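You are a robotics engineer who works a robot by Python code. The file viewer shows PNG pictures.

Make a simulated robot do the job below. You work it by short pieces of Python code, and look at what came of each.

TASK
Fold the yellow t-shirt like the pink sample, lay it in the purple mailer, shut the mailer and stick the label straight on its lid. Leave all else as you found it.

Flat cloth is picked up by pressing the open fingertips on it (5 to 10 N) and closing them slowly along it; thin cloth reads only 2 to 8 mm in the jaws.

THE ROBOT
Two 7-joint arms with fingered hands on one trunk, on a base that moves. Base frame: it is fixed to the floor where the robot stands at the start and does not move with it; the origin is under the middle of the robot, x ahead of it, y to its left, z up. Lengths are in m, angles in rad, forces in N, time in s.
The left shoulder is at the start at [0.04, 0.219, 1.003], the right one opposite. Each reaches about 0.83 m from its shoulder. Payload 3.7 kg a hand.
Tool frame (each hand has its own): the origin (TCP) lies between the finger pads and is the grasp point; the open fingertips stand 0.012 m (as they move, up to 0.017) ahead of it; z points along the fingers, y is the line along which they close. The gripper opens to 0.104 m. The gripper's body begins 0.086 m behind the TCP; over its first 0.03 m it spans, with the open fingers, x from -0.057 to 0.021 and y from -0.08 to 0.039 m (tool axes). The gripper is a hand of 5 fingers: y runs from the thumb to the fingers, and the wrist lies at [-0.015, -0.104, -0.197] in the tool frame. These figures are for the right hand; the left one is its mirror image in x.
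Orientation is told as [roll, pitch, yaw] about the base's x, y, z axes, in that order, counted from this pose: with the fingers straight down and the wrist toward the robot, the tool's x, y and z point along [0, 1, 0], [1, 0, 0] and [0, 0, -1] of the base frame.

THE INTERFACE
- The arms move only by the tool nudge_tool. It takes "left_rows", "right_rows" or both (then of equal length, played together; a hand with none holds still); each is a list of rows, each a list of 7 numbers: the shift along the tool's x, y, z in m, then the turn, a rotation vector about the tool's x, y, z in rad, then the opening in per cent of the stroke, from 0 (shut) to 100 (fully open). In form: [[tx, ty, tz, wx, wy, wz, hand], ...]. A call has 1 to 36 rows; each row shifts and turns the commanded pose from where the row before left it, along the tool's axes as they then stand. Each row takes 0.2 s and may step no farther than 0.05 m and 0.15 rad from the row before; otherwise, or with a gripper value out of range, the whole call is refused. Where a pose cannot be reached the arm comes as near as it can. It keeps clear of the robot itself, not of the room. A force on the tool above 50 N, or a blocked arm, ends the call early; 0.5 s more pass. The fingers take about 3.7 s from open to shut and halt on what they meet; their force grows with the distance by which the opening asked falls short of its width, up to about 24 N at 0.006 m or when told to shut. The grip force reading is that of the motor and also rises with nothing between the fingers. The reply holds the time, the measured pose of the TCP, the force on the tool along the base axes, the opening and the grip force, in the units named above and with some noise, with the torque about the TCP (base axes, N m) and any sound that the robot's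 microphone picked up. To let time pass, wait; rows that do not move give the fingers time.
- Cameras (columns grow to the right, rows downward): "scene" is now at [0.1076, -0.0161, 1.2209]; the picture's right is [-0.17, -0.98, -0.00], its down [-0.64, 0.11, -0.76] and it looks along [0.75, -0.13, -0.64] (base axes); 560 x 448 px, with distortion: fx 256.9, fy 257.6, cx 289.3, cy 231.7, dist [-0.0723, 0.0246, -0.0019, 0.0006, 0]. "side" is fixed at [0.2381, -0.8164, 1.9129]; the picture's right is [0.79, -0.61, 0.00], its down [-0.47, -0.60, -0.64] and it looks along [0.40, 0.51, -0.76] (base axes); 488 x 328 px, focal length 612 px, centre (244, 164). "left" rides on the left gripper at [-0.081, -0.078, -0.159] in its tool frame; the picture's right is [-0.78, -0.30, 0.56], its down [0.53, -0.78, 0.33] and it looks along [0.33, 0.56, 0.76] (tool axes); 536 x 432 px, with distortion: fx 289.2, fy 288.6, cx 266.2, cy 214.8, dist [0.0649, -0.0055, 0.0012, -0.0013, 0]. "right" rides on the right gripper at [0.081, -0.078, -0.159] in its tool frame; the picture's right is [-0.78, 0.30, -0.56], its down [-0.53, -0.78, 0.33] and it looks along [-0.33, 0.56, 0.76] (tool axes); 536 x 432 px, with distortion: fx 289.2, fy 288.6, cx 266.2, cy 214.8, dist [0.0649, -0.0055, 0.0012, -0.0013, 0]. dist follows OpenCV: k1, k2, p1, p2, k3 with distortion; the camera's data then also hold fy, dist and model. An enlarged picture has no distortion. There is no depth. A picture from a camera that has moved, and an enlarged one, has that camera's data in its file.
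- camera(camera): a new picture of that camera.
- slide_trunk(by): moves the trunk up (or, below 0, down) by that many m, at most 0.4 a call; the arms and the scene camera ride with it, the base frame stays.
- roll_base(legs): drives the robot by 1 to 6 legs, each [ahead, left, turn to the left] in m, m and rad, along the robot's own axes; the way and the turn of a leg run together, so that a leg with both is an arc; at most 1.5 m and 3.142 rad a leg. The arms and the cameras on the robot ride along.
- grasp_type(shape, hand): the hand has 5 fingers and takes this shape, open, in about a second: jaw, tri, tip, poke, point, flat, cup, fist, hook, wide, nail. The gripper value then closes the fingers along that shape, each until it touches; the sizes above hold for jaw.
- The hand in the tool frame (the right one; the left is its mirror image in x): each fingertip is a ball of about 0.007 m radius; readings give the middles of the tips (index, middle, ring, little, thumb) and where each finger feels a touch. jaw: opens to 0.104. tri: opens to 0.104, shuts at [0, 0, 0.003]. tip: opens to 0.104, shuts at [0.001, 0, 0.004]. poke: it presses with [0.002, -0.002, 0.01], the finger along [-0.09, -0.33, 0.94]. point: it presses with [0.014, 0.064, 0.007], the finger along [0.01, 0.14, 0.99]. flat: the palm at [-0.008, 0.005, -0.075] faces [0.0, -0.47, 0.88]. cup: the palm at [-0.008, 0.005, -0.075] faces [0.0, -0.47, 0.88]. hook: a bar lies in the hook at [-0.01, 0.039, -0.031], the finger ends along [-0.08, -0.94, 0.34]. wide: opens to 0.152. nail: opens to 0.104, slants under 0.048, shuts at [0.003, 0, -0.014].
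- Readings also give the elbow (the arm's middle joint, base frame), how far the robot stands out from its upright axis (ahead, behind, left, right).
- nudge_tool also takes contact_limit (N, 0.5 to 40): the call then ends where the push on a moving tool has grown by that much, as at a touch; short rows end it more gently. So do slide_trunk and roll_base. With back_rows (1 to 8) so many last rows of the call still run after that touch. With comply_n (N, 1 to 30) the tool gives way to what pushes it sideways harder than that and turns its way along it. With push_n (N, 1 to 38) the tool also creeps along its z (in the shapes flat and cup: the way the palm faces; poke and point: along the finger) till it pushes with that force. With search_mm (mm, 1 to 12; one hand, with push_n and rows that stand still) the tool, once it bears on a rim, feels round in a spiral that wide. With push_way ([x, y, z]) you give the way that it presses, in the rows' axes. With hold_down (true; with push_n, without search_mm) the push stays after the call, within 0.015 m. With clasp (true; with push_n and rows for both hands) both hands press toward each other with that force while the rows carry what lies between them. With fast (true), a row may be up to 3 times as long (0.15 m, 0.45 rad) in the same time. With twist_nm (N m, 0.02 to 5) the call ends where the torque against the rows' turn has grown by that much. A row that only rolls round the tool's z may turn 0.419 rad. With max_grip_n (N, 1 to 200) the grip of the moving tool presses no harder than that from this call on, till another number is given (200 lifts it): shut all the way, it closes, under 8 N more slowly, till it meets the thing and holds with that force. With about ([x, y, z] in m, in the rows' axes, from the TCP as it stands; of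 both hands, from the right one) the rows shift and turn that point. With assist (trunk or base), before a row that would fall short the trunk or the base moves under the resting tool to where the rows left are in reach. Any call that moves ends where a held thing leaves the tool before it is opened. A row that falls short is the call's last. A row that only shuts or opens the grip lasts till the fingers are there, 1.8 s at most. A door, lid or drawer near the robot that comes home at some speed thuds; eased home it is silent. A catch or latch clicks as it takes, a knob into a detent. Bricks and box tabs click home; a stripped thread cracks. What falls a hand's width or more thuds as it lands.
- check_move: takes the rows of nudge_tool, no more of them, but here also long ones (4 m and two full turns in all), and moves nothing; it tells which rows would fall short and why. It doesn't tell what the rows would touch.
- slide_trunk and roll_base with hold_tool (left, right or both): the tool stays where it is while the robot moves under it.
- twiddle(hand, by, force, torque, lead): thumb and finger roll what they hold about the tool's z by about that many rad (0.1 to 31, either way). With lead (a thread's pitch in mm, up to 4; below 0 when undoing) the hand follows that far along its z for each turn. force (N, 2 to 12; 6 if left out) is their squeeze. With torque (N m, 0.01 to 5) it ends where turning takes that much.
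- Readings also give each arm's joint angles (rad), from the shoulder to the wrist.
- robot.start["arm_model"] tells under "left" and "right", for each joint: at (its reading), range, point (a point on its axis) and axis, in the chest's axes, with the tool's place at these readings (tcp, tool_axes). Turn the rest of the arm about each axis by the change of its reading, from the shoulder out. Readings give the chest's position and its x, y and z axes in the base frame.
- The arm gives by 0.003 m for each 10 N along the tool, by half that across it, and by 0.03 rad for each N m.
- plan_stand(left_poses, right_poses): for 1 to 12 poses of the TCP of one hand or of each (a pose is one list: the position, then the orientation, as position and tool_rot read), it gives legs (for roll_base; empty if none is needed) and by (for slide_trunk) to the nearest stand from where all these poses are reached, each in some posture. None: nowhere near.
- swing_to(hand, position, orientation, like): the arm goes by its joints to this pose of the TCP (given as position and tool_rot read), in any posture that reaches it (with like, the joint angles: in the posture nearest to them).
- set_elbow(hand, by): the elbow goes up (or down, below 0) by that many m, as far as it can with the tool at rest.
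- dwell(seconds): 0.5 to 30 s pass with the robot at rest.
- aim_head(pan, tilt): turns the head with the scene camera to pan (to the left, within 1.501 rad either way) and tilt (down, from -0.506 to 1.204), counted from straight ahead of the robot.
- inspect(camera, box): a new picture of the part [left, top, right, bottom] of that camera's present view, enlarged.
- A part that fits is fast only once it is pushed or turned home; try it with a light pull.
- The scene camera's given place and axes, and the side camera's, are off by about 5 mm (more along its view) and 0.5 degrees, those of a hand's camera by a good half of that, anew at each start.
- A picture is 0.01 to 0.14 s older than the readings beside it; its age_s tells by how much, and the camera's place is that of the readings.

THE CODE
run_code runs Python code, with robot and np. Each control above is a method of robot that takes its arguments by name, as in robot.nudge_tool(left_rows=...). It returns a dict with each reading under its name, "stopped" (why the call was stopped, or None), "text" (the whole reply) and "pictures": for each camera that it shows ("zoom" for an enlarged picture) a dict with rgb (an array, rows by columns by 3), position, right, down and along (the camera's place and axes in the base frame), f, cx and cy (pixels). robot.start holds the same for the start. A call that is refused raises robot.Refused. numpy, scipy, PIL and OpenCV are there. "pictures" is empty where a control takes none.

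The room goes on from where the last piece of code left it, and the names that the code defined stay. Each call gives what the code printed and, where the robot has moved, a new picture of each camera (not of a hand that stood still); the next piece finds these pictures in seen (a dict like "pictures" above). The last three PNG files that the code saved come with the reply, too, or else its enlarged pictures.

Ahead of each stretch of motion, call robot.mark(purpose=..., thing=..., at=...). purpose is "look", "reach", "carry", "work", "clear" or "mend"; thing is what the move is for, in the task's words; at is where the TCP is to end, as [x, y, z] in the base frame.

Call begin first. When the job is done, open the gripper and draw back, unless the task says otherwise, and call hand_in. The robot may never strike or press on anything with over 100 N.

Request:
begin()

```text
The code runs in /workdir/runs/start0.
clock: 0.0
left_position: [0.5763, 0.1786, 0.9269]
left_tool_rot: [0.003, -0.005, 0.003]
left_wrist_force: [0.0, 0.0, 0.0]
left_wrist_torque: [0.0, 0.0, 0.0]
left_gripper_width: 0.1036
left_grasp_force: 0.3
left_shape: jaw
left_fingertips: [[-0.0058, 0.0582, 0.0026], [0.0111, 0.0588, 0.0034], [0.028, 0.0599, 0.0004], [0.0435, 0.0584, -0.0195], [0.0001, -0.0586, 0.0015]]
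left_joint angles: [1.422, 0.607, -0.942, 1.632, 0.941, -1.688, 0.778]
left_elbow: [0.3079, 0.3869, 0.9741]
right_position: [0.3975, -0.2934, 0.9347]
right_tool_rot: [0.005, 0.004, 0.003]
right_wrist_force: [0.0, 0.0, 0.0]
right_wrist_torque: [0.0, 0.0, 0.0]
right_gripper_width: 0.1036
right_grasp_force: 0.0
right_shape: jaw
right_fingertips: [[0.0059, 0.0575, 0.0029], [-0.0106, 0.0589, 0.0032], [-0.0283, 0.0589, 0.0004], [-0.043, 0.057, -0.0192], [-0.0005, -0.0593, 0.0022]]
right_joint angles: [-0.012, 2.131, 0.255, 2.257, 1.649, -0.932, 0.916]
right_elbow: [0.062, -0.4849, 1.1752]
trunk travel left (down, up): [-0.24, 0.232]
robot x, y, heading: [-0.0001, 0.0006, 0.001]
stands out: [0.65, 0.42, 0.46, 0.56]
chest position: [0.0012, -0.0005, 1.0021]
chest axes: [[1.0, 0.0, -0.001], [0.0, 1.0, 0.0006], [0.001, -0.0006, 1.0]]
head pan, tilt: [-0.176, 0.7]
at 0 s; pictures: scene, right, left, side
```

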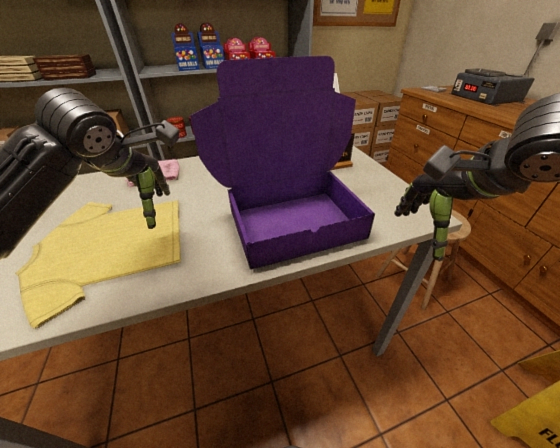

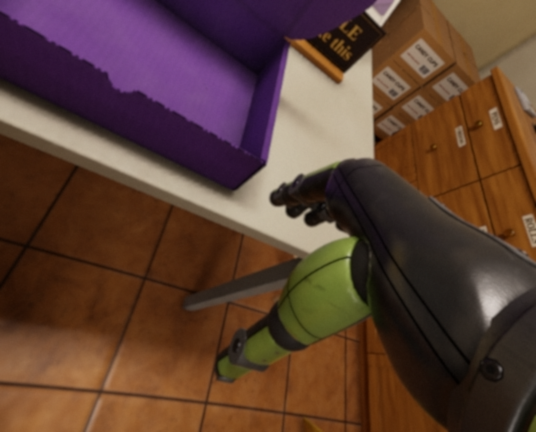

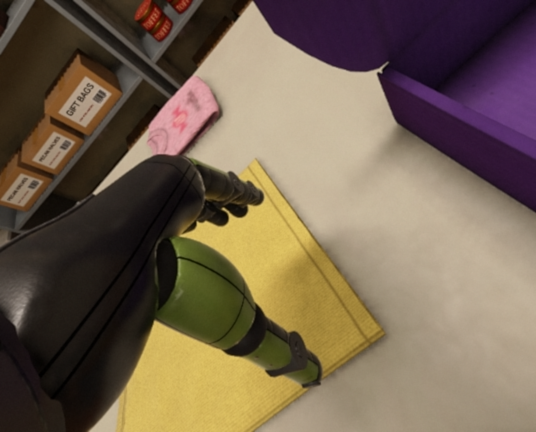

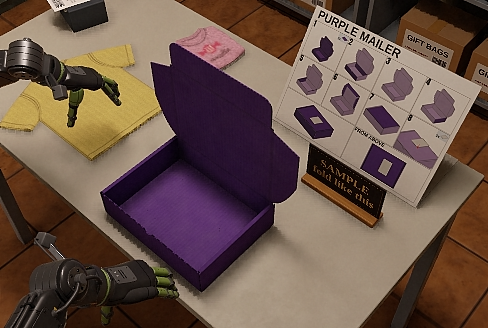

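```python
import os, json
from PIL import Image
print(os.getcwd(), os.listdir('.'))
print({k:(v if k not in('pictures','text') else '...') for k,v in robot.start.items()})
for k,p in robot.start['pictures'].items():
    print(k,{a:(b if a!='rgb' else b.shape) for a,b in p.items()})
r=robot.inspect(camera='side',box=[270,0,470,210]); Image.fromarray(r['pictures']['zoom']['rgb']).save('z1.png'); print(r['pictures']['zoom']['rgb'].shape)
r=robot.inspect(camera='side',box=[165,15,255,80]); Image.fromarray(r['pictures']['zoom']['rgb']).save('z2.png')
r=robot.inspect(camera='side',box=[85,30,315,300]); Image.fromarray(r['pictures']['zoom']['rgb']).save('z3.png')
print(r['text'])
```

```text
/workdir/runs/start0 ['now.json', '.link', '.new', '.mark', '.shown', 'printed.txt', 'pics']
{'stopped': None, 'text': '...', 'clock': 0.0, 'left_position': [0.5763, 0.1786, 0.9269], 'left_tool_rot': [0.003, -0.005, 0.003], 'left_wrist_force': [0.0, 0.0, 0.0], 'left_wrist_torque': [0.0, 0.0, 0.0], 'left_gripper_width': 0.1036, 'left_grasp_force': 0.3, 'left_shape': 'jaw', 'left_fingertips': [[-0.0058, 0.0582, 0.0026], [0.0111, 0.0588, 0.0034], [0.028, 0.0599, 0.0004], [0.0435, 0.0584, -0.0195], [0.0001, -0.0586, 0.0015]], 'left_joint angles': [1.422, 0.607, -0.942, 1.632, 0.941, -1.688, 0.778], 'left_elbow': [0.3079, 0.3869, 0.9741], 'right_position': [0.3975, -0.2934, 0.9347], 'right_tool_rot': [0.005, 0.004, 0.003], 'right_wrist_force': [0.0, 0.0, 0.0], 'right_wrist_torque': [0.0, 0.0, 0.0], 'right_gripper_width': 0.1036, 'right_grasp_force': 0.0, 'right_shape': 'jaw', 'right_fingertips': [[0.0059, 0.0575, 0.0029], [-0.0106, 0.0589, 0.0032], [-0.0283, 0.0589, 0.0004], [-0.043, 0.057, -0.0192], [-0.0005, -0.0593, 0.0022]], 'right_joint angles': [-0.012, 2.131, 0.255, 2.257, 1.649, -0.932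, 0.916], 'right_elbow': [0.062, -0.4849, 1.1752], 'trunk travel left (down, up)': [-0.24, 0.232], 'robot x, y, heading': [-0.0001, 0.0006, 0.001], 'stands out': [0.65, 0.42, 0.46, 0.56], 'chest position': [0.0012, -0.0005, 1.0021], 'chest axes': [[1.0, 0.0, -0.001], [0.0, 1.0, 0.0006], [0.001, -0.0006, 1.0]], 'head pan, tilt': [-0.176, 0.7], 'pictures': '...', 'arm_model': {'left': {'at': [1.42192, 0.60825, -0.94178, 1.63258, 0.94108, -1.68791, 0.77911], 'range': [[-1.15192, 2.96706], [-0.40143, 2.56563], [-2.56563, 2.56563], [0.03491, 2.51327], [-2.86234, 2.86234], [-2.00713, 2.00713], [-3.00197, 3.00197]], 'point': [[0.039, 0.1512, 0.0005], [0.039, 0.2198, 0.0005], [0.1162, 0.2741, -0.011], [0.3073, 0.3877, -0.0277], [0.3703, 0.333, 0.0193], [0.4684, 0.1942, 0.123], [0.5018, 0.1943, 0.0793]], 'axis': [[0.0, -1.0, 0.0006], [0.1474, 0.0006, 0.9891], [-0.8117, -0.5713, 0.1213], [0.2134, -0.4834, -0.849], [-0.4926, 0.6972, -0.5208], [-0.5563, -0.7125, -0.4277], [-0.6071, -0.003, 0.7946]], 'slides': [False, False, False, False, False, False, False], 'tcp': [0.5742, 0.1798, -0.0736], 'tool_axes': [[-0.003, 1.0, 0.0016], [1.0, 0.003, 0.0067], [0.0067, 0.0016, -1.0]]}, 'right': {'at': [-0.01257, 2.13052, 0.25552, 2.25671, 1.64881, -0.93235, 0.91682], 'range': [[-1.15192, 2.96706], [-0.40143, 2.56563], [-2.56563, 2.56563], [0.03491, 2.51327], [-2.86234, 2.86234], [-2.00713, 2.00713], [-3.00197, 3.00197]], 'point': [[0.039, -0.15, 0.0007], [0.039, -0.2185, 0.0008], [0.0395, -0.2991, 0.0513], [0.0603, -0.4845, 0.1734], [0.1427, -0.4359, 0.1674], [0.2913, -0.3084, 0.1316], [0.3244, -0.3081, 0.0877]], 'axis': [[0.0, -1.0, 0.0006], [-0.9999, 0.0, 0.0116], [0.0061, -0.847, 0.5315], [-0.2433, 0.5143, 0.8224], [0.7466, 0.6405, -0.1797], [0.6362, -0.6086, 0.4741], [0.6011, 0.0057, -0.7992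]], 'slides': [False, False, False, False, False, False, False], 'tcp': [0.3955, -0.2921, -0.0657], 'tool_axes': [[-0.0031, 1.0, 0.0048], [1.0, 0.0031, -0.0009], [-0.001, 0.0048, -1.0]]}}}
scene {'position': array([ 0.1076, -0.0161,  1.2209]), 'right': array([-1.745e-01, -9.847e-01, -4.000e-04]), 'down': array([-0.635 ,  0.1129, -0.7642]), 'along': array([ 0.7525, -0.1331, -0.6449]), 'f': 256.9, 'cx': 289.3, 'cy': 231.7, 'fy': 257.6, 'dist': array([-0.0723,  0.0246, -0.0019,  0.0006,  0.    ]), 'model': 'radial', 'age_s': 0.047, 'rgb': (448, 560, 3)}
right {'position': array([ 0.3205, -0.2131,  1.0949]), 'right': array([ 0.3012, -0.7778,  0.5518]), 'down': array([-0.7757, -0.5363, -0.3327]), 'along': array([ 0.5546, -0.3277, -0.7648]), 'f': 289.2, 'cx': 266.2, 'cy': 214.8, 'fy': 288.6, 'dist': array([ 0.0649, -0.0055,  0.0012, -0.0013,  0.    ]), 'model': 'radial', 'age_s': 0.043, 'rgb': (432, 536, 3)}
left {'position': array([0.4972, 0.0981, 1.0856]), 'right': array([-0.2905, -0.7762, -0.5596]), 'down': array([-0.7776,  0.5323, -0.3347]), 'along': array([ 0.5577,  0.3379, -0.7581]), 'f': 289.2, 'cx': 266.2, 'cy': 214.8, 'fy': 288.6, 'dist': array([ 0.0649, -0.0055,  0.0012, -0.0013,  0.    ]), 'model': 'radial', 'age_s': 0.025, 'rgb': (432, 536, 3)}
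side {'position': array([ 0.2381, -0.8164,  1.9129]), 'right': array([ 0.7894, -0.6139,  0.    ]), 'down': array([-0.4695, -0.6038, -0.6442]), 'along': array([ 0.3955,  0.5085, -0.7649]), 'f': 612.1, 'cx': 244.0, 'cy': 164.0, 'age_s': 0.119, 'rgb': (328, 488, 3)}
(328, 488, 3)
1.21 times; it has an f, cx and cy of its own
at 0 s; pictures: z1.png, z2.png, z3.png
```

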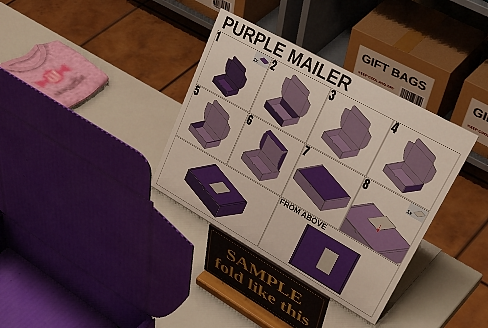

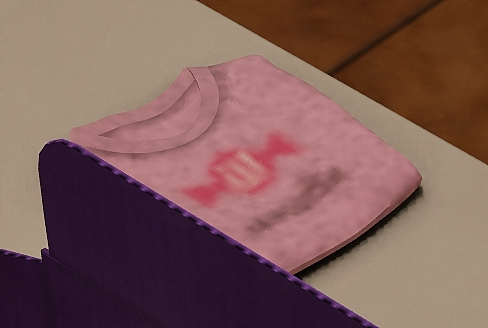

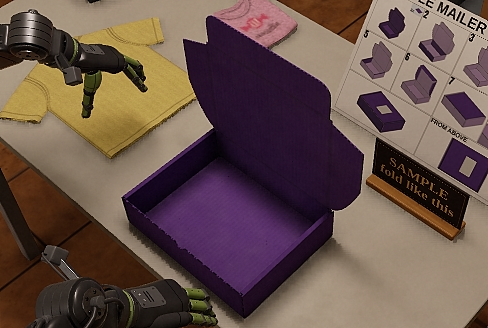

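```python
def zoom(cam,box,name=None,scale=2):
    r=robot.inspect(camera=cam,box=box); p=r['pictures']['zoom']
    if name:
        im=Image.fromarray(p['rgb']); im=im.resize((im.width*scale,im.height*scale),Image.LANCZOS); im.save(name)
    return p
a=zoom('side',[300,25,390,85],'z1.png')
b=zoom('side',[320,70,410,130],'z2.png')
c=zoom('side',[355,105,455,190],'z3.png')
```

```text
at 0 s; pictures: z1.png, z2.png, z3.png
```

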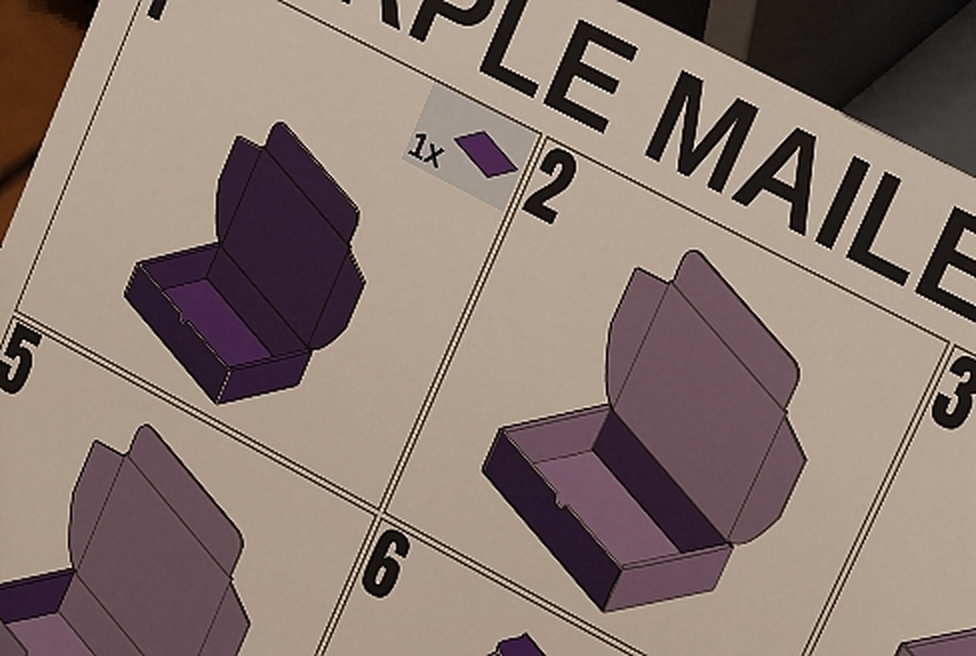

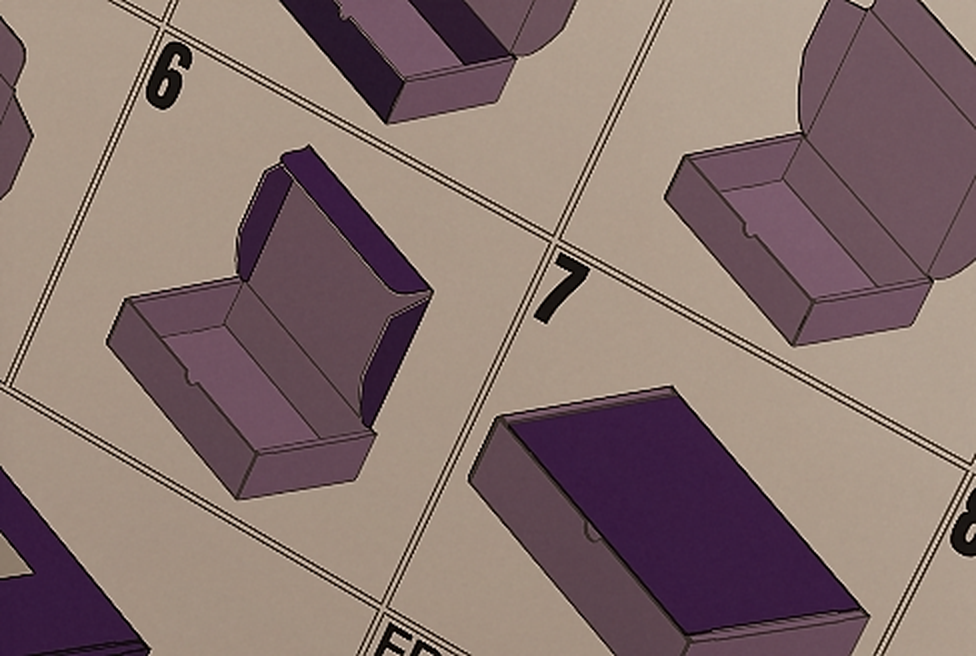

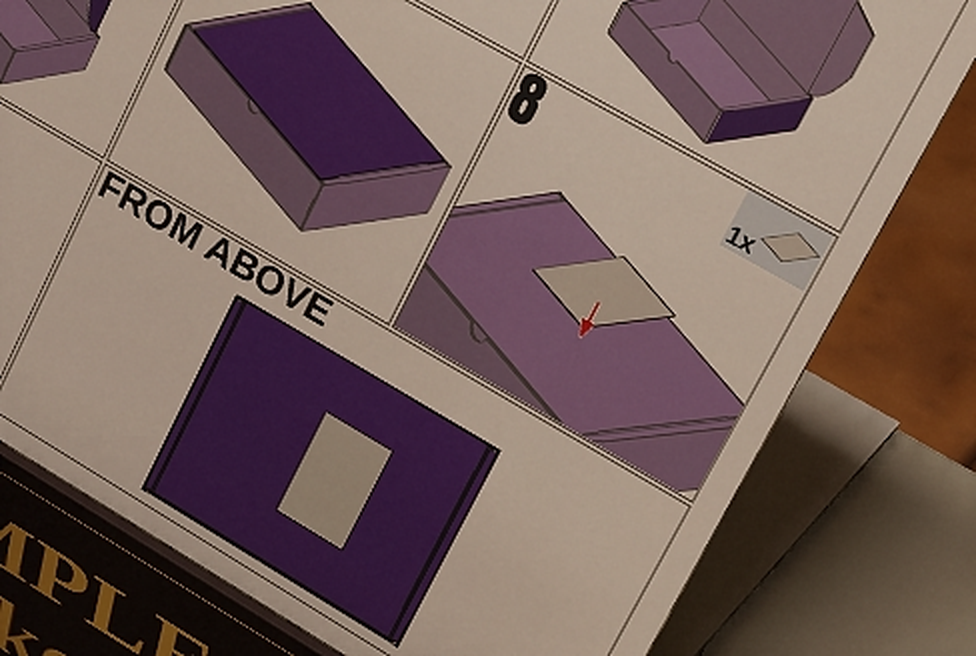

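```python
a=zoom('side',[370,55,470,135],'z1.png')
b=zoom('side',[280,85,370,150],'z2.png')
c=zoom('side',[0,0,180,160],'z3.png')
```

```text
at 0 s; pictures: z1.png, z2.png, z3.png
```

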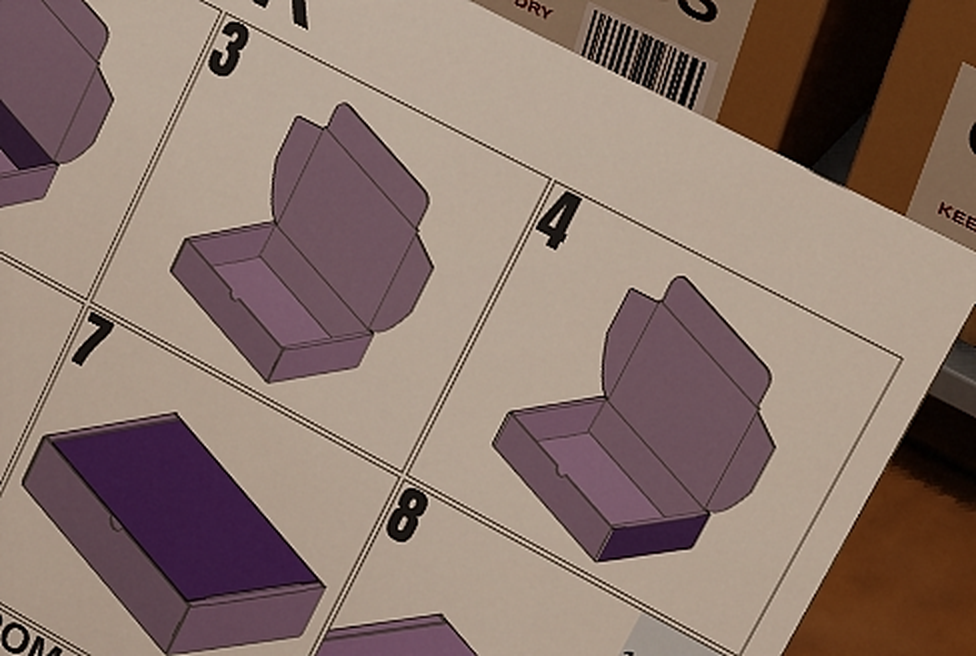

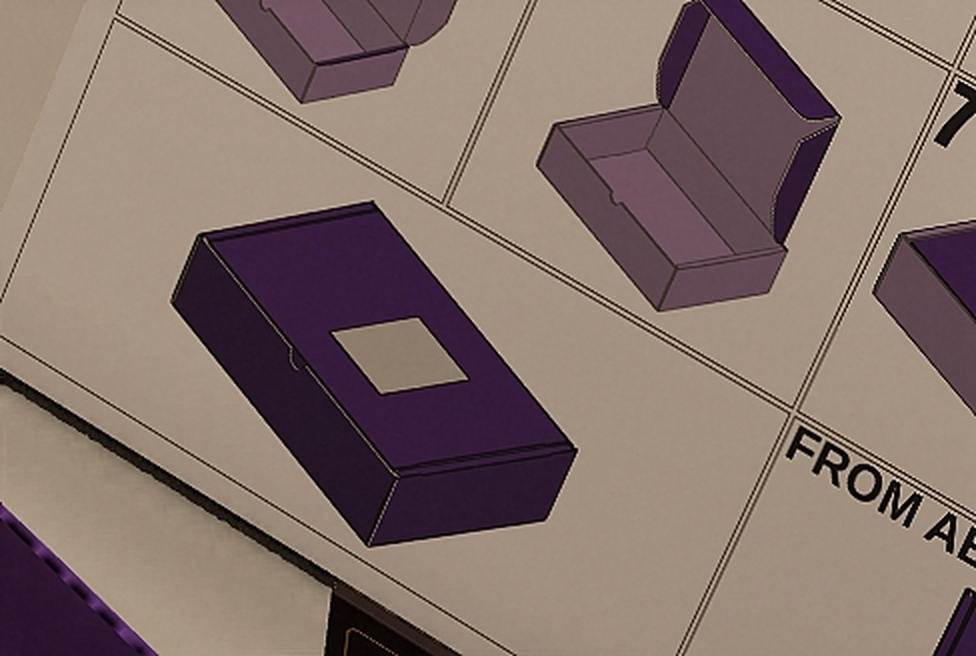

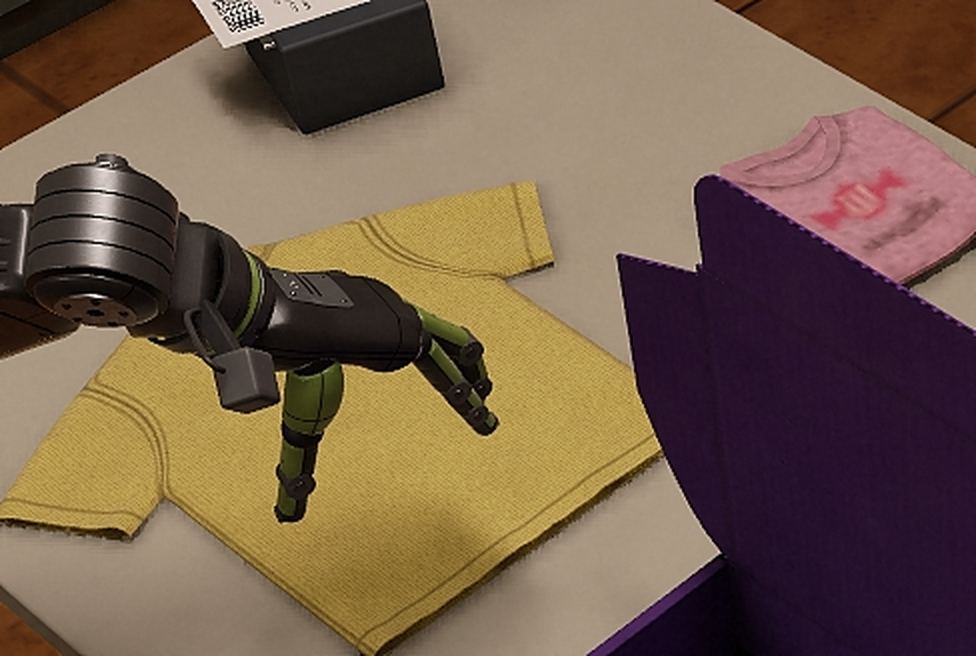

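```python
import cv2
from scipy.spatial.transform import Rotation as Rot
np.set_printoptions(precision=4,suppress=True,linewidth=150)
def Kof(p): return np.array([[p['f'],0,p['cx']],[0,p.get('fy',p['f']),p['cy']],[0,0,1.]])
def Rof(p): return np.array([p['right'],p['down'],p['along']],float)
def ray(p,uv):
    uv=np.array(uv,float).reshape(-1,1,2)
    d=np.array(p['dist'],float) if p.get('dist') is not None else np.zeros(5)
    n=cv2.undistortPoints(uv,Kof(p),d).reshape(-1,2)
    v=np.c_[n,np.ones(len(n))]@Rof(p)
    return v/np.linalg.norm(v,axis=1,keepdims=True)
def onz(p,uv,z):
    v=ray(p,uv); o=np.array(p['position'],float)
    t=(z-o[2])/v[:,2]
    out=o+v*t[:,None]
    return out[0] if np.ndim(uv)==1 else out
def proj(p,X):
    X=np.array(X,float); one=X.ndim==1
    Xc=(X.reshape(-1,3)-np.array(p['position']))@Rof(p).T
    d=np.array(p['dist'],float) if p.get('dist') is not None else np.zeros(5)
    uv,_=cv2.projectPoints(Xc,np.zeros(3),np.zeros(3),Kof(p),d)
    uv=uv.reshape(-1,2)
    return uv[0] if one else uv
def tri(*obs):
    A=np.zeros((3,3));b=np.zeros(3);L=[]
    for p,uv in obs:
        v=ray(p,uv)[0];o=np.array(p['position'],float);M=np.eye(3)-np.outer(v,v);A+=M;b+=M@o;L.append((M,o))
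    X=np.linalg.solve(A,b)
    return X,[round(float(np.linalg.norm(M@(X-o))),4) for M,o in L]
def save(p,name,scale=2):
    im=Image.fromarray(p['rgb']); im=im.resize((im.width*scale,im.height*scale),Image.LANCZOS); im.save(name)
S0=robot.start['pictures']
# closeups of the box from both fixed cams first
bs=zoom('scene',[170,40,410,290],'z1.png')
bd=zoom('side',[90,130,290,300],'z2.png')
robot.mark(purpose='look',thing='yellow t-shirt and label',at=[0.5763,0.1786,0.9269])
r=robot.aim_head(pan=0.65,tilt=0.7)
print(r['text'])
```

```text
clock: 1.6
left_position: [0.5764, 0.1789, 0.9268]
left_tool_rot: [0.003, -0.004, 0.003]
left_wrist_force: [0.1, 0.0, -0.2]
left_wrist_torque: [0.0, 0.0, 0.0]
left_gripper_width: 0.1036
left_grasp_force: 0.0
left_shape: jaw
left_fingertips: [[-0.0058, 0.0582, 0.0026], [0.0111, 0.0588, 0.0034], [0.028, 0.0599, 0.0004], [0.0435, 0.0584, -0.0195], [0.0001, -0.0586, 0.0015]]
left_joint angles: [1.422, 0.607, -0.942, 1.632, 0.941, -1.688, 0.778]
left_elbow: [0.3079, 0.3869, 0.9741]
right_position: [0.3974, -0.2937, 0.9345]
right_tool_rot: [0.007, 0.004, 0.003]
right_wrist_force: [0.0, 0.1, 0.1]
right_wrist_torque: [-0.01, 0.0, 0.0]
right_gripper_width: 0.1036
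right_grasp_force: 0.1
right_shape: jaw
right_fingertips: [[0.0059, 0.0575, 0.0029], [-0.0106, 0.0589, 0.0032], [-0.0283, 0.0589, 0.0004], [-0.043, 0.057, -0.0192], [-0.0005, -0.0593, 0.0022]]
right_joint angles: [-0.012, 2.129, 0.255, 2.255, 1.649, -0.932, 0.915]
right_elbow: [0.061, -0.4861, 1.175]
trunk travel left (down, up): [-0.24, 0.232]
robot x, y, heading: [-0.0001, 0.0006, 0.001]
stands out: [0.65, 0.42, 0.46, 0.56]
chest position: [0.0012, -0.0005, 1.0021]
chest axes: [[1.0, 0.0, -0.001], [0.0, 1.0, 0.0006], [0.001, -0.0006, 1.0]]
head pan, tilt: [0.649, 0.7]
at 2 s; pictures: scene, side, z1.png, z2.png
```

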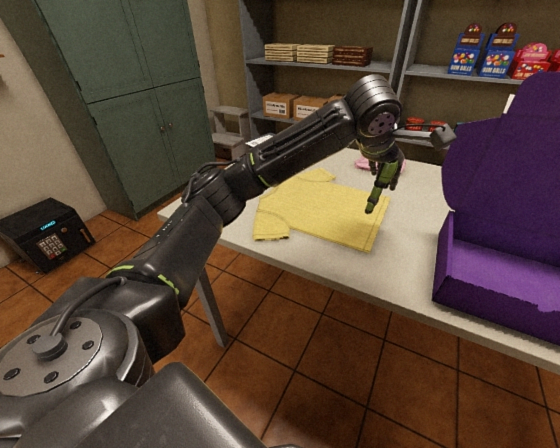

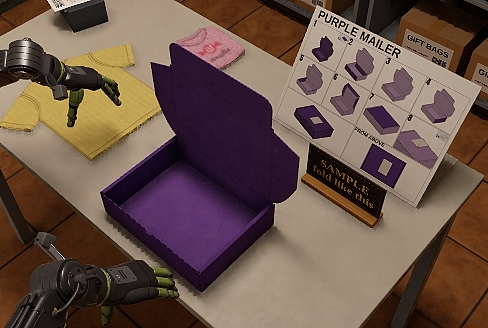

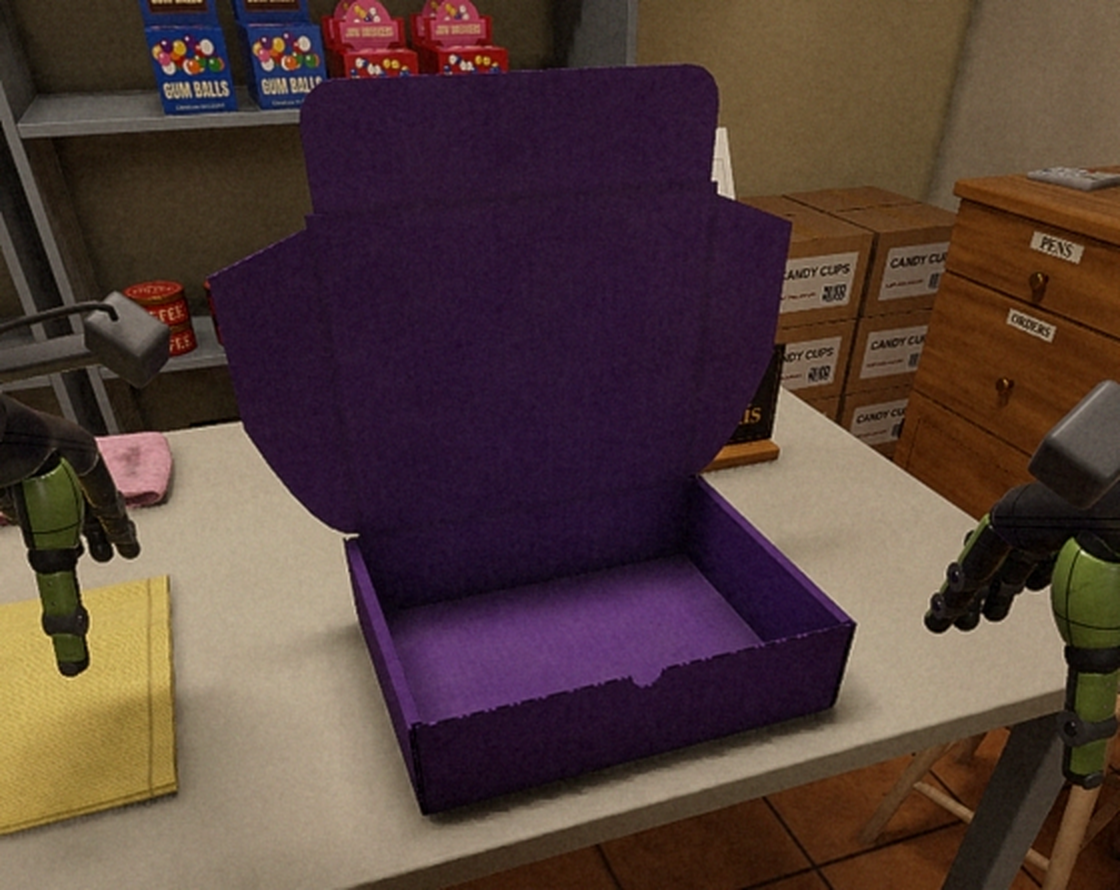

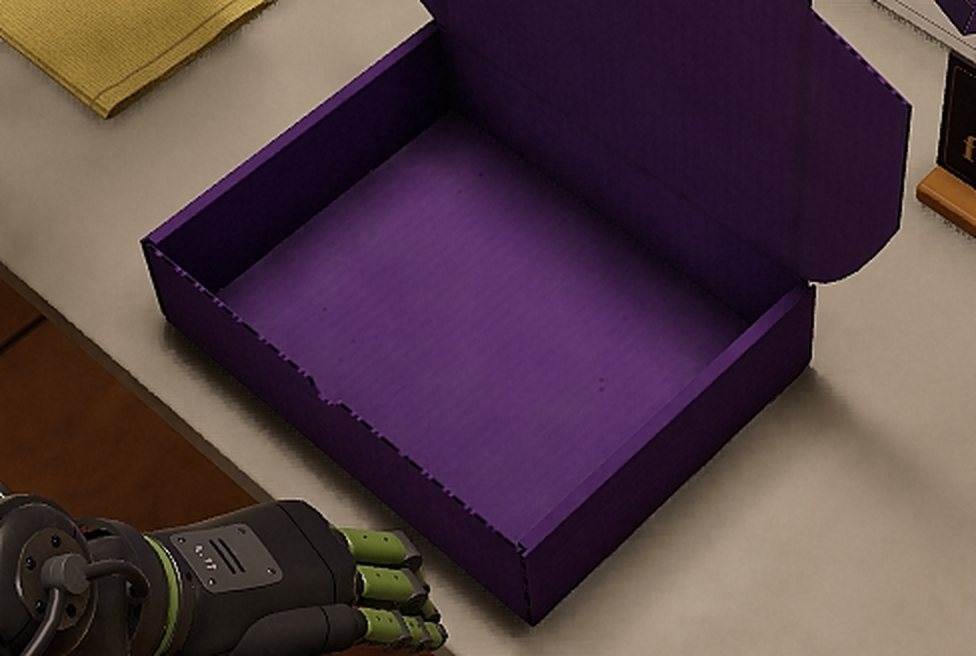

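```python
S1=dict(seen)
def h(u,v,s=2): return ((u+0.5)/s-0.5,(v+0.5)/s-0.5)
pairs={'FLt':((415,724),(141,242)),'FRt':((855,622),(525,553)),'BRt':((698,474),(815,287)),'BLt':((346,539),(432,20)),'FLb':((425,813),(164,316)),'FRb':((835,706),(533,626)),'Rtip':((791,222),(912,105)),'shirt hem near':((177,792),(107,118))}
for k,(a,b) in pairs.items(): print(k,*tri((bs,h(*a)),(bd,h(*b))))
ld=zoom('side',[140,30,320,210],'z1.png')
sc=zoom('scene',[230,120,420,270],'z2.png')
sd=zoom('side',[0,30,180,170],'z3.png')
```

```text
FLt [ 0.4837 -0.002   0.8801] [0.0025, 0.0025]
FRt [ 0.5384 -0.291   0.8766] [0.0009, 0.0009]
BRt [ 0.7589 -0.2518  0.876 ] [0.0021, 0.0021]
BLt [0.7028 0.0391 0.8774] [0.001, 0.001]
FLb [0.4848 0.0002 0.8054] [0.0016, 0.0016]
FRb [ 0.5377 -0.2922  0.8035] [0.0007, 0.0007]
Rtip [ 0.7671 -0.3022  1.0654] [0.0002, 0.0002]
shirt hem near [0.5319 0.1549 0.8038] [0.0015, 0.0015]
at 2 s; pictures: z1.png, z2.png, z3.png
```

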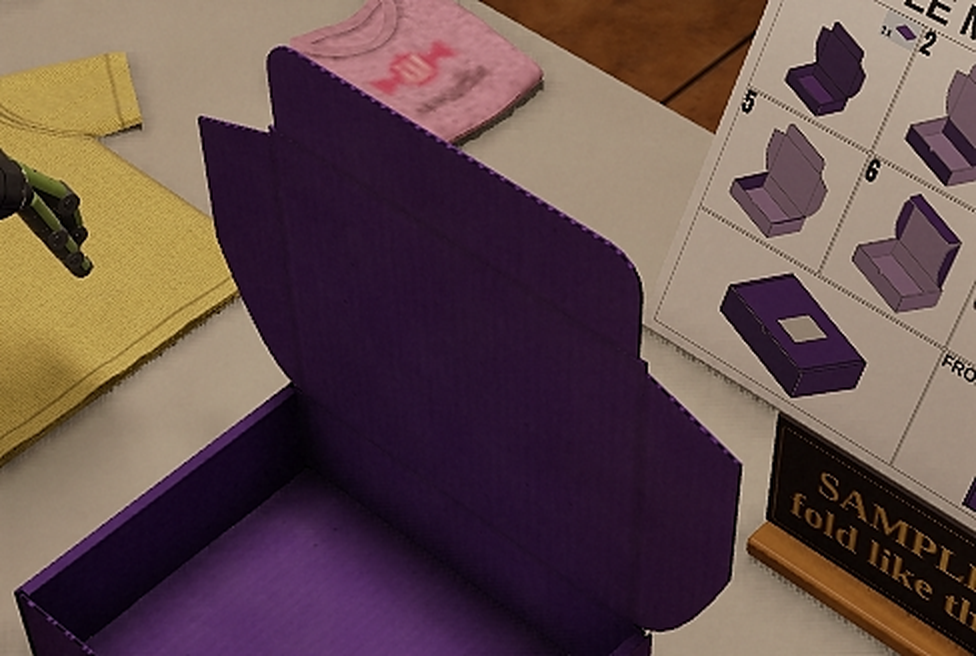

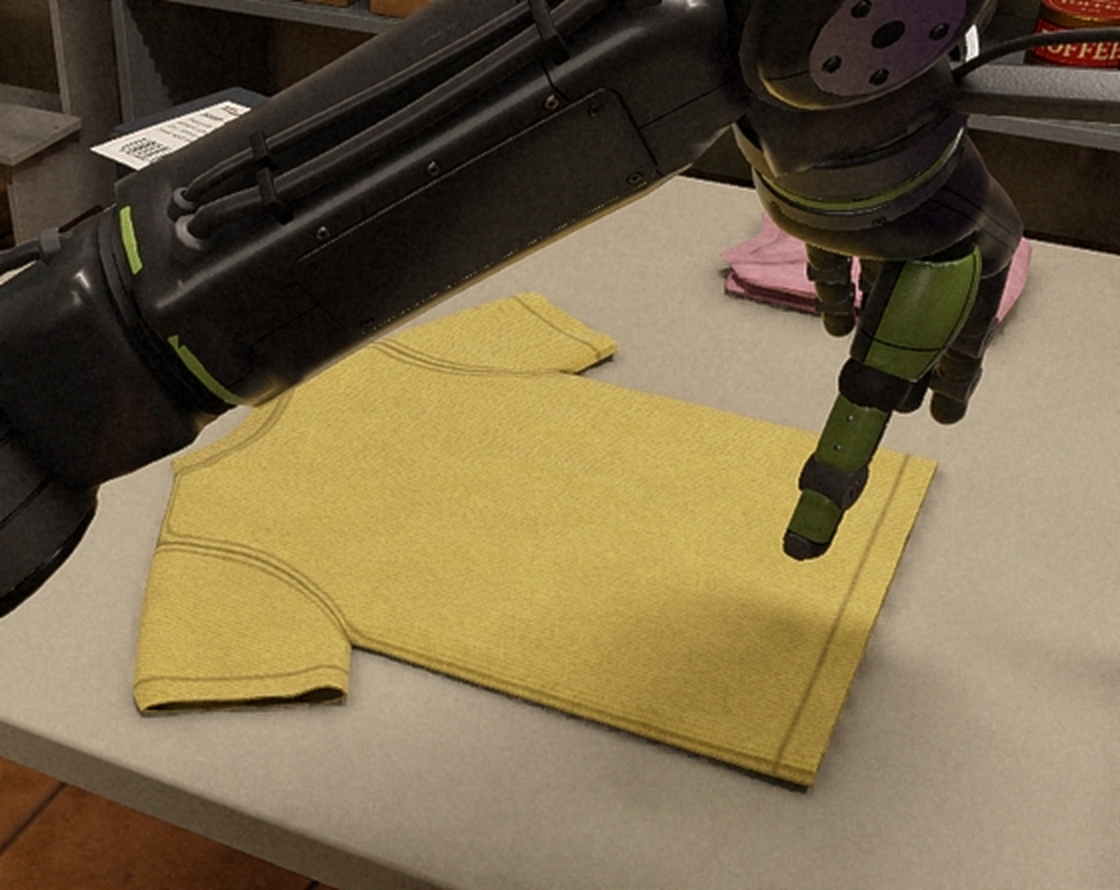

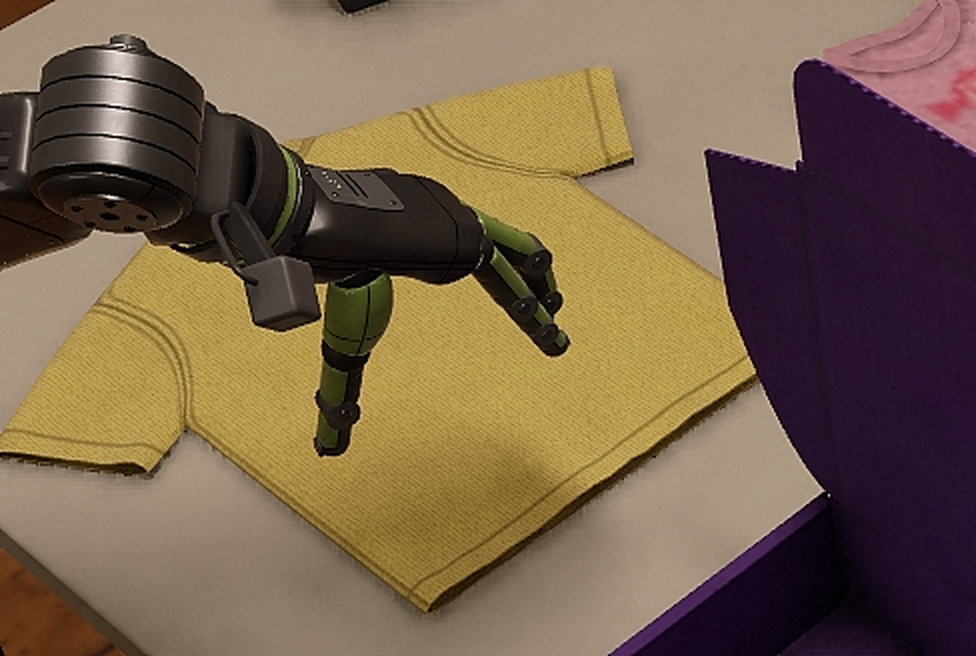

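```python
pairs={'hem near':((810,785),(428,610)),'pit near':((352,640),(189,424)),'sleeve near in':((346,692),(149,470)),'sleeve far out':((537,292),(610,68)),'sleeve far in':((615,350),(633,158)),'pit far':((575,374),(577,177)),'shoulder near':((157,545),(93,302)),'shoulder far':((375,342),(412,110))}
for k,(a,b) in pairs.items(): print(k,*tri((sc,h(*a)),(sd,h(*b))), onz(sc,h(*a),0.805),onz(sd,h(*b),0.805))
for k,a in {'hem far':(938,461),'sleeve near out':(136,705),'neck near':(171,461)}.items(): print(k,onz(sc,h(*a),0.805))
for k,(a,b) in {'Ltip':((206,279),(199,117)),'lidTL':((306,215),(271,130)),'lidTR':((717,182),(647,361)),'Rtip':((791,222),(742,463))}.items(): print(k,*tri((bs,h(*a)),(ld,h(*b))))
def ortho(p,x0,x1,y0,y1,z,res=0.001,grid=0.05):
    # picture: up = +x, left=+y
    xs=np.arange(x1,x0,-res); ys=np.arange(y1,y0,-res)
    X,Y=np.meshgrid(xs,ys,indexing='ij')
    P=np.c_[X.ravel(),Y.ravel(),np.full(X.size,z)]
    uv=proj(p,P).astype(np.float32).reshape(X.shape+(2,))
    im=cv2.remap(np.ascontiguousarray(p['rgb']),uv[...,0],uv[...,1],cv2.INTER_CUBIC)
    if grid:
        ov=im.copy()
        for x in np.arange(np.ceil(x0/grid)*grid,x1,grid):
            i=int(round((x1-x)/res)); cv2.line(ov,(0,i),(im.shape[1],i),(0,255,255),1); cv2.putText(im,'%.2f'%x,(2,i-2),0,0.4,(255,255,255),1);cv2.putText(ov,'%.2f'%x,(2,i-2),0,0.4,(255,255,255),1)
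        for y in np.arange(np.ceil(y0/grid)*grid,y1,grid):
            j=int(round((y1-y)/res)); cv2.line(ov,(j,0),(j,im.shape[0]),(0,255,255),1); cv2.putText(im,'%.2f'%y,(j+2,12),0,0.4,(255,255,255),1);cv2.putText(ov,'%.2f'%y,(j+2,12),0,0.4,(255,255,255),1)
        im=cv2.addWeighted(im,0.7,ov,0.3,0)
    return im
Image.fromarray(ortho(S0['side'],0.35,1.3,-0.7,1.0,0.803,res=0.0014,grid=0.1)).save('z1.png')
Image.fromarray(ortho(sc,0.4,1.15,0.05,0.75,0.805)).save('z2.png')
pk=zoom('side',[165,15,255,80])
Image.fromarray(ortho(pk,0.85,1.2,0.1,0.45,0.82,res=0.0005)).save('z3.png')
```

```text
hem near [0.5336 0.1576 0.803 ] [0.0026, 0.0026] [0.5346 0.1591 0.805 ] [0.5315 0.1529 0.805 ]
pit near [0.4963 0.3563 0.8024] [0.0037, 0.0037] [0.4974 0.3587 0.805 ] [0.4941 0.3484 0.805 ]
sleeve near in [0.464  0.3351 0.8053] [0.0039, 0.0039] [0.4679 0.3397 0.805 ] [0.4623 0.3301 0.805 ]
sleeve far out [0.8262 0.4647 0.8103] [0.002, 0.002] [0.8385 0.4728 0.805 ] [0.828  0.4678 0.805 ]
sleeve far in [0.7976 0.3933 0.8049] [0.0033, 0.0033] [0.8022 0.3974 0.805 ] [0.7958 0.3883 0.805 ]
pit far [0.7636 0.4001 0.8029] [0.0026, 0.0026] [0.7637 0.4016 0.805 ] [0.7613 0.3939 0.805 ]
shoulder near [0.4944 0.4715 0.8064] [0.003, 0.003] [0.4984 0.4771 0.805 ] [0.4939 0.4686 0.805 ]
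shoulder far [0.713  0.5034 0.8112] [0.0028, 0.0028] [0.7259 0.5145 0.805 ] [0.7146 0.5064 0.805 ]
hem far [0.7983 0.2047 0.805 ]
sleeve near out [0.4079 0.4052 0.805 ]
neck near [0.5579 0.5224 0.805 ]
Ltip [0.6943 0.0919 1.0651] [0.0014, 0.0014]
lidTL [0.7049 0.0282 1.0942] [0.0023, 0.0023]
lidTR [ 0.7554 -0.2395  1.0951] [0.0, 0.0]
Rtip [ 0.7669 -0.302   1.0656] [0.0001, 0.0001]
at 2 s; pictures: z1.png, z2.png, z3.png
```

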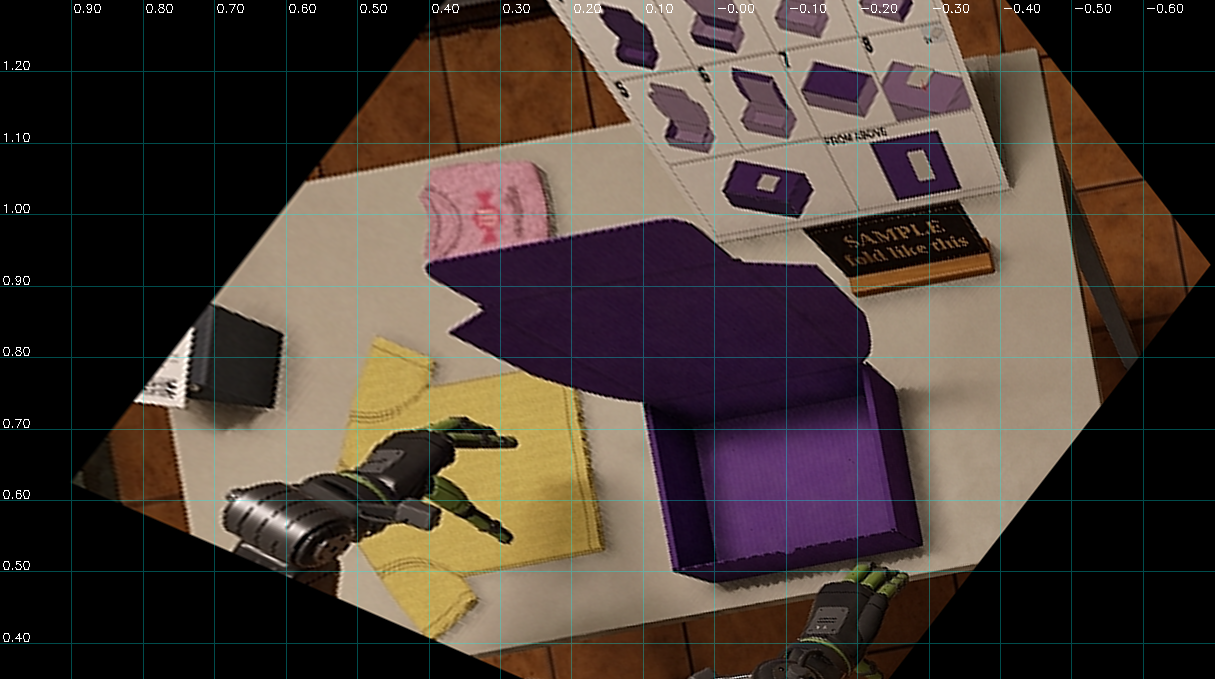

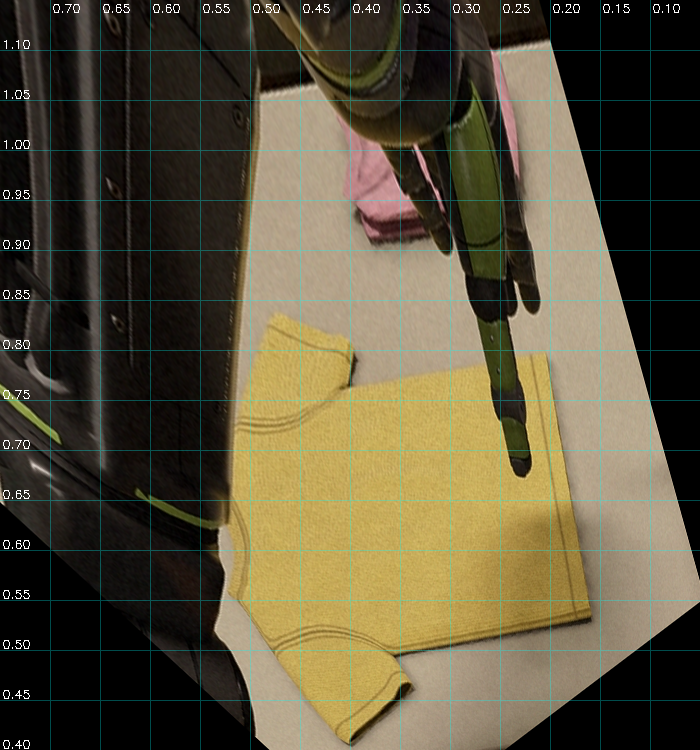

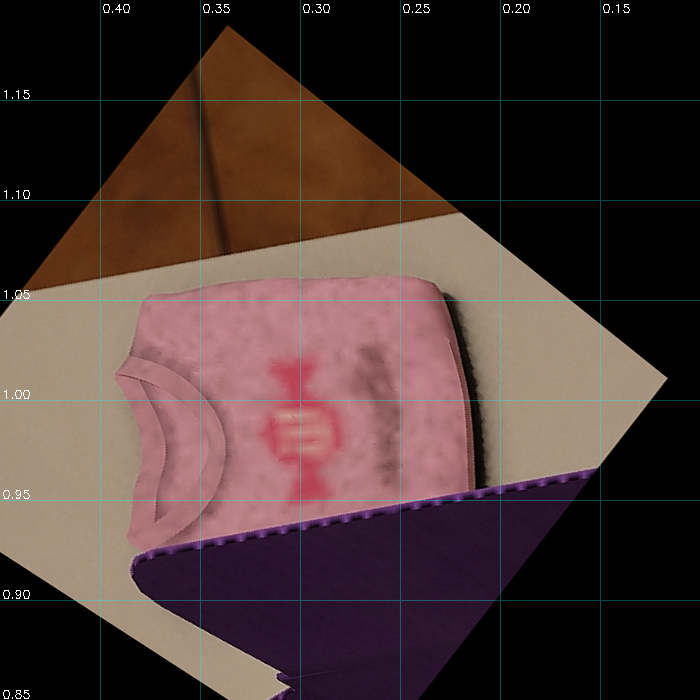

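```python
pl=zoom('left',[130,60,240,170],'z1.png')
ps=zoom('scene',[335,135,425,195],'z2.png')
Image.fromarray(ortho(pl,0.85,1.2,0.1,0.45,0.82,res=0.0005)).save('z3.png')
```

```text
at 2 s; pictures: z1.png, z2.png, z3.png
```

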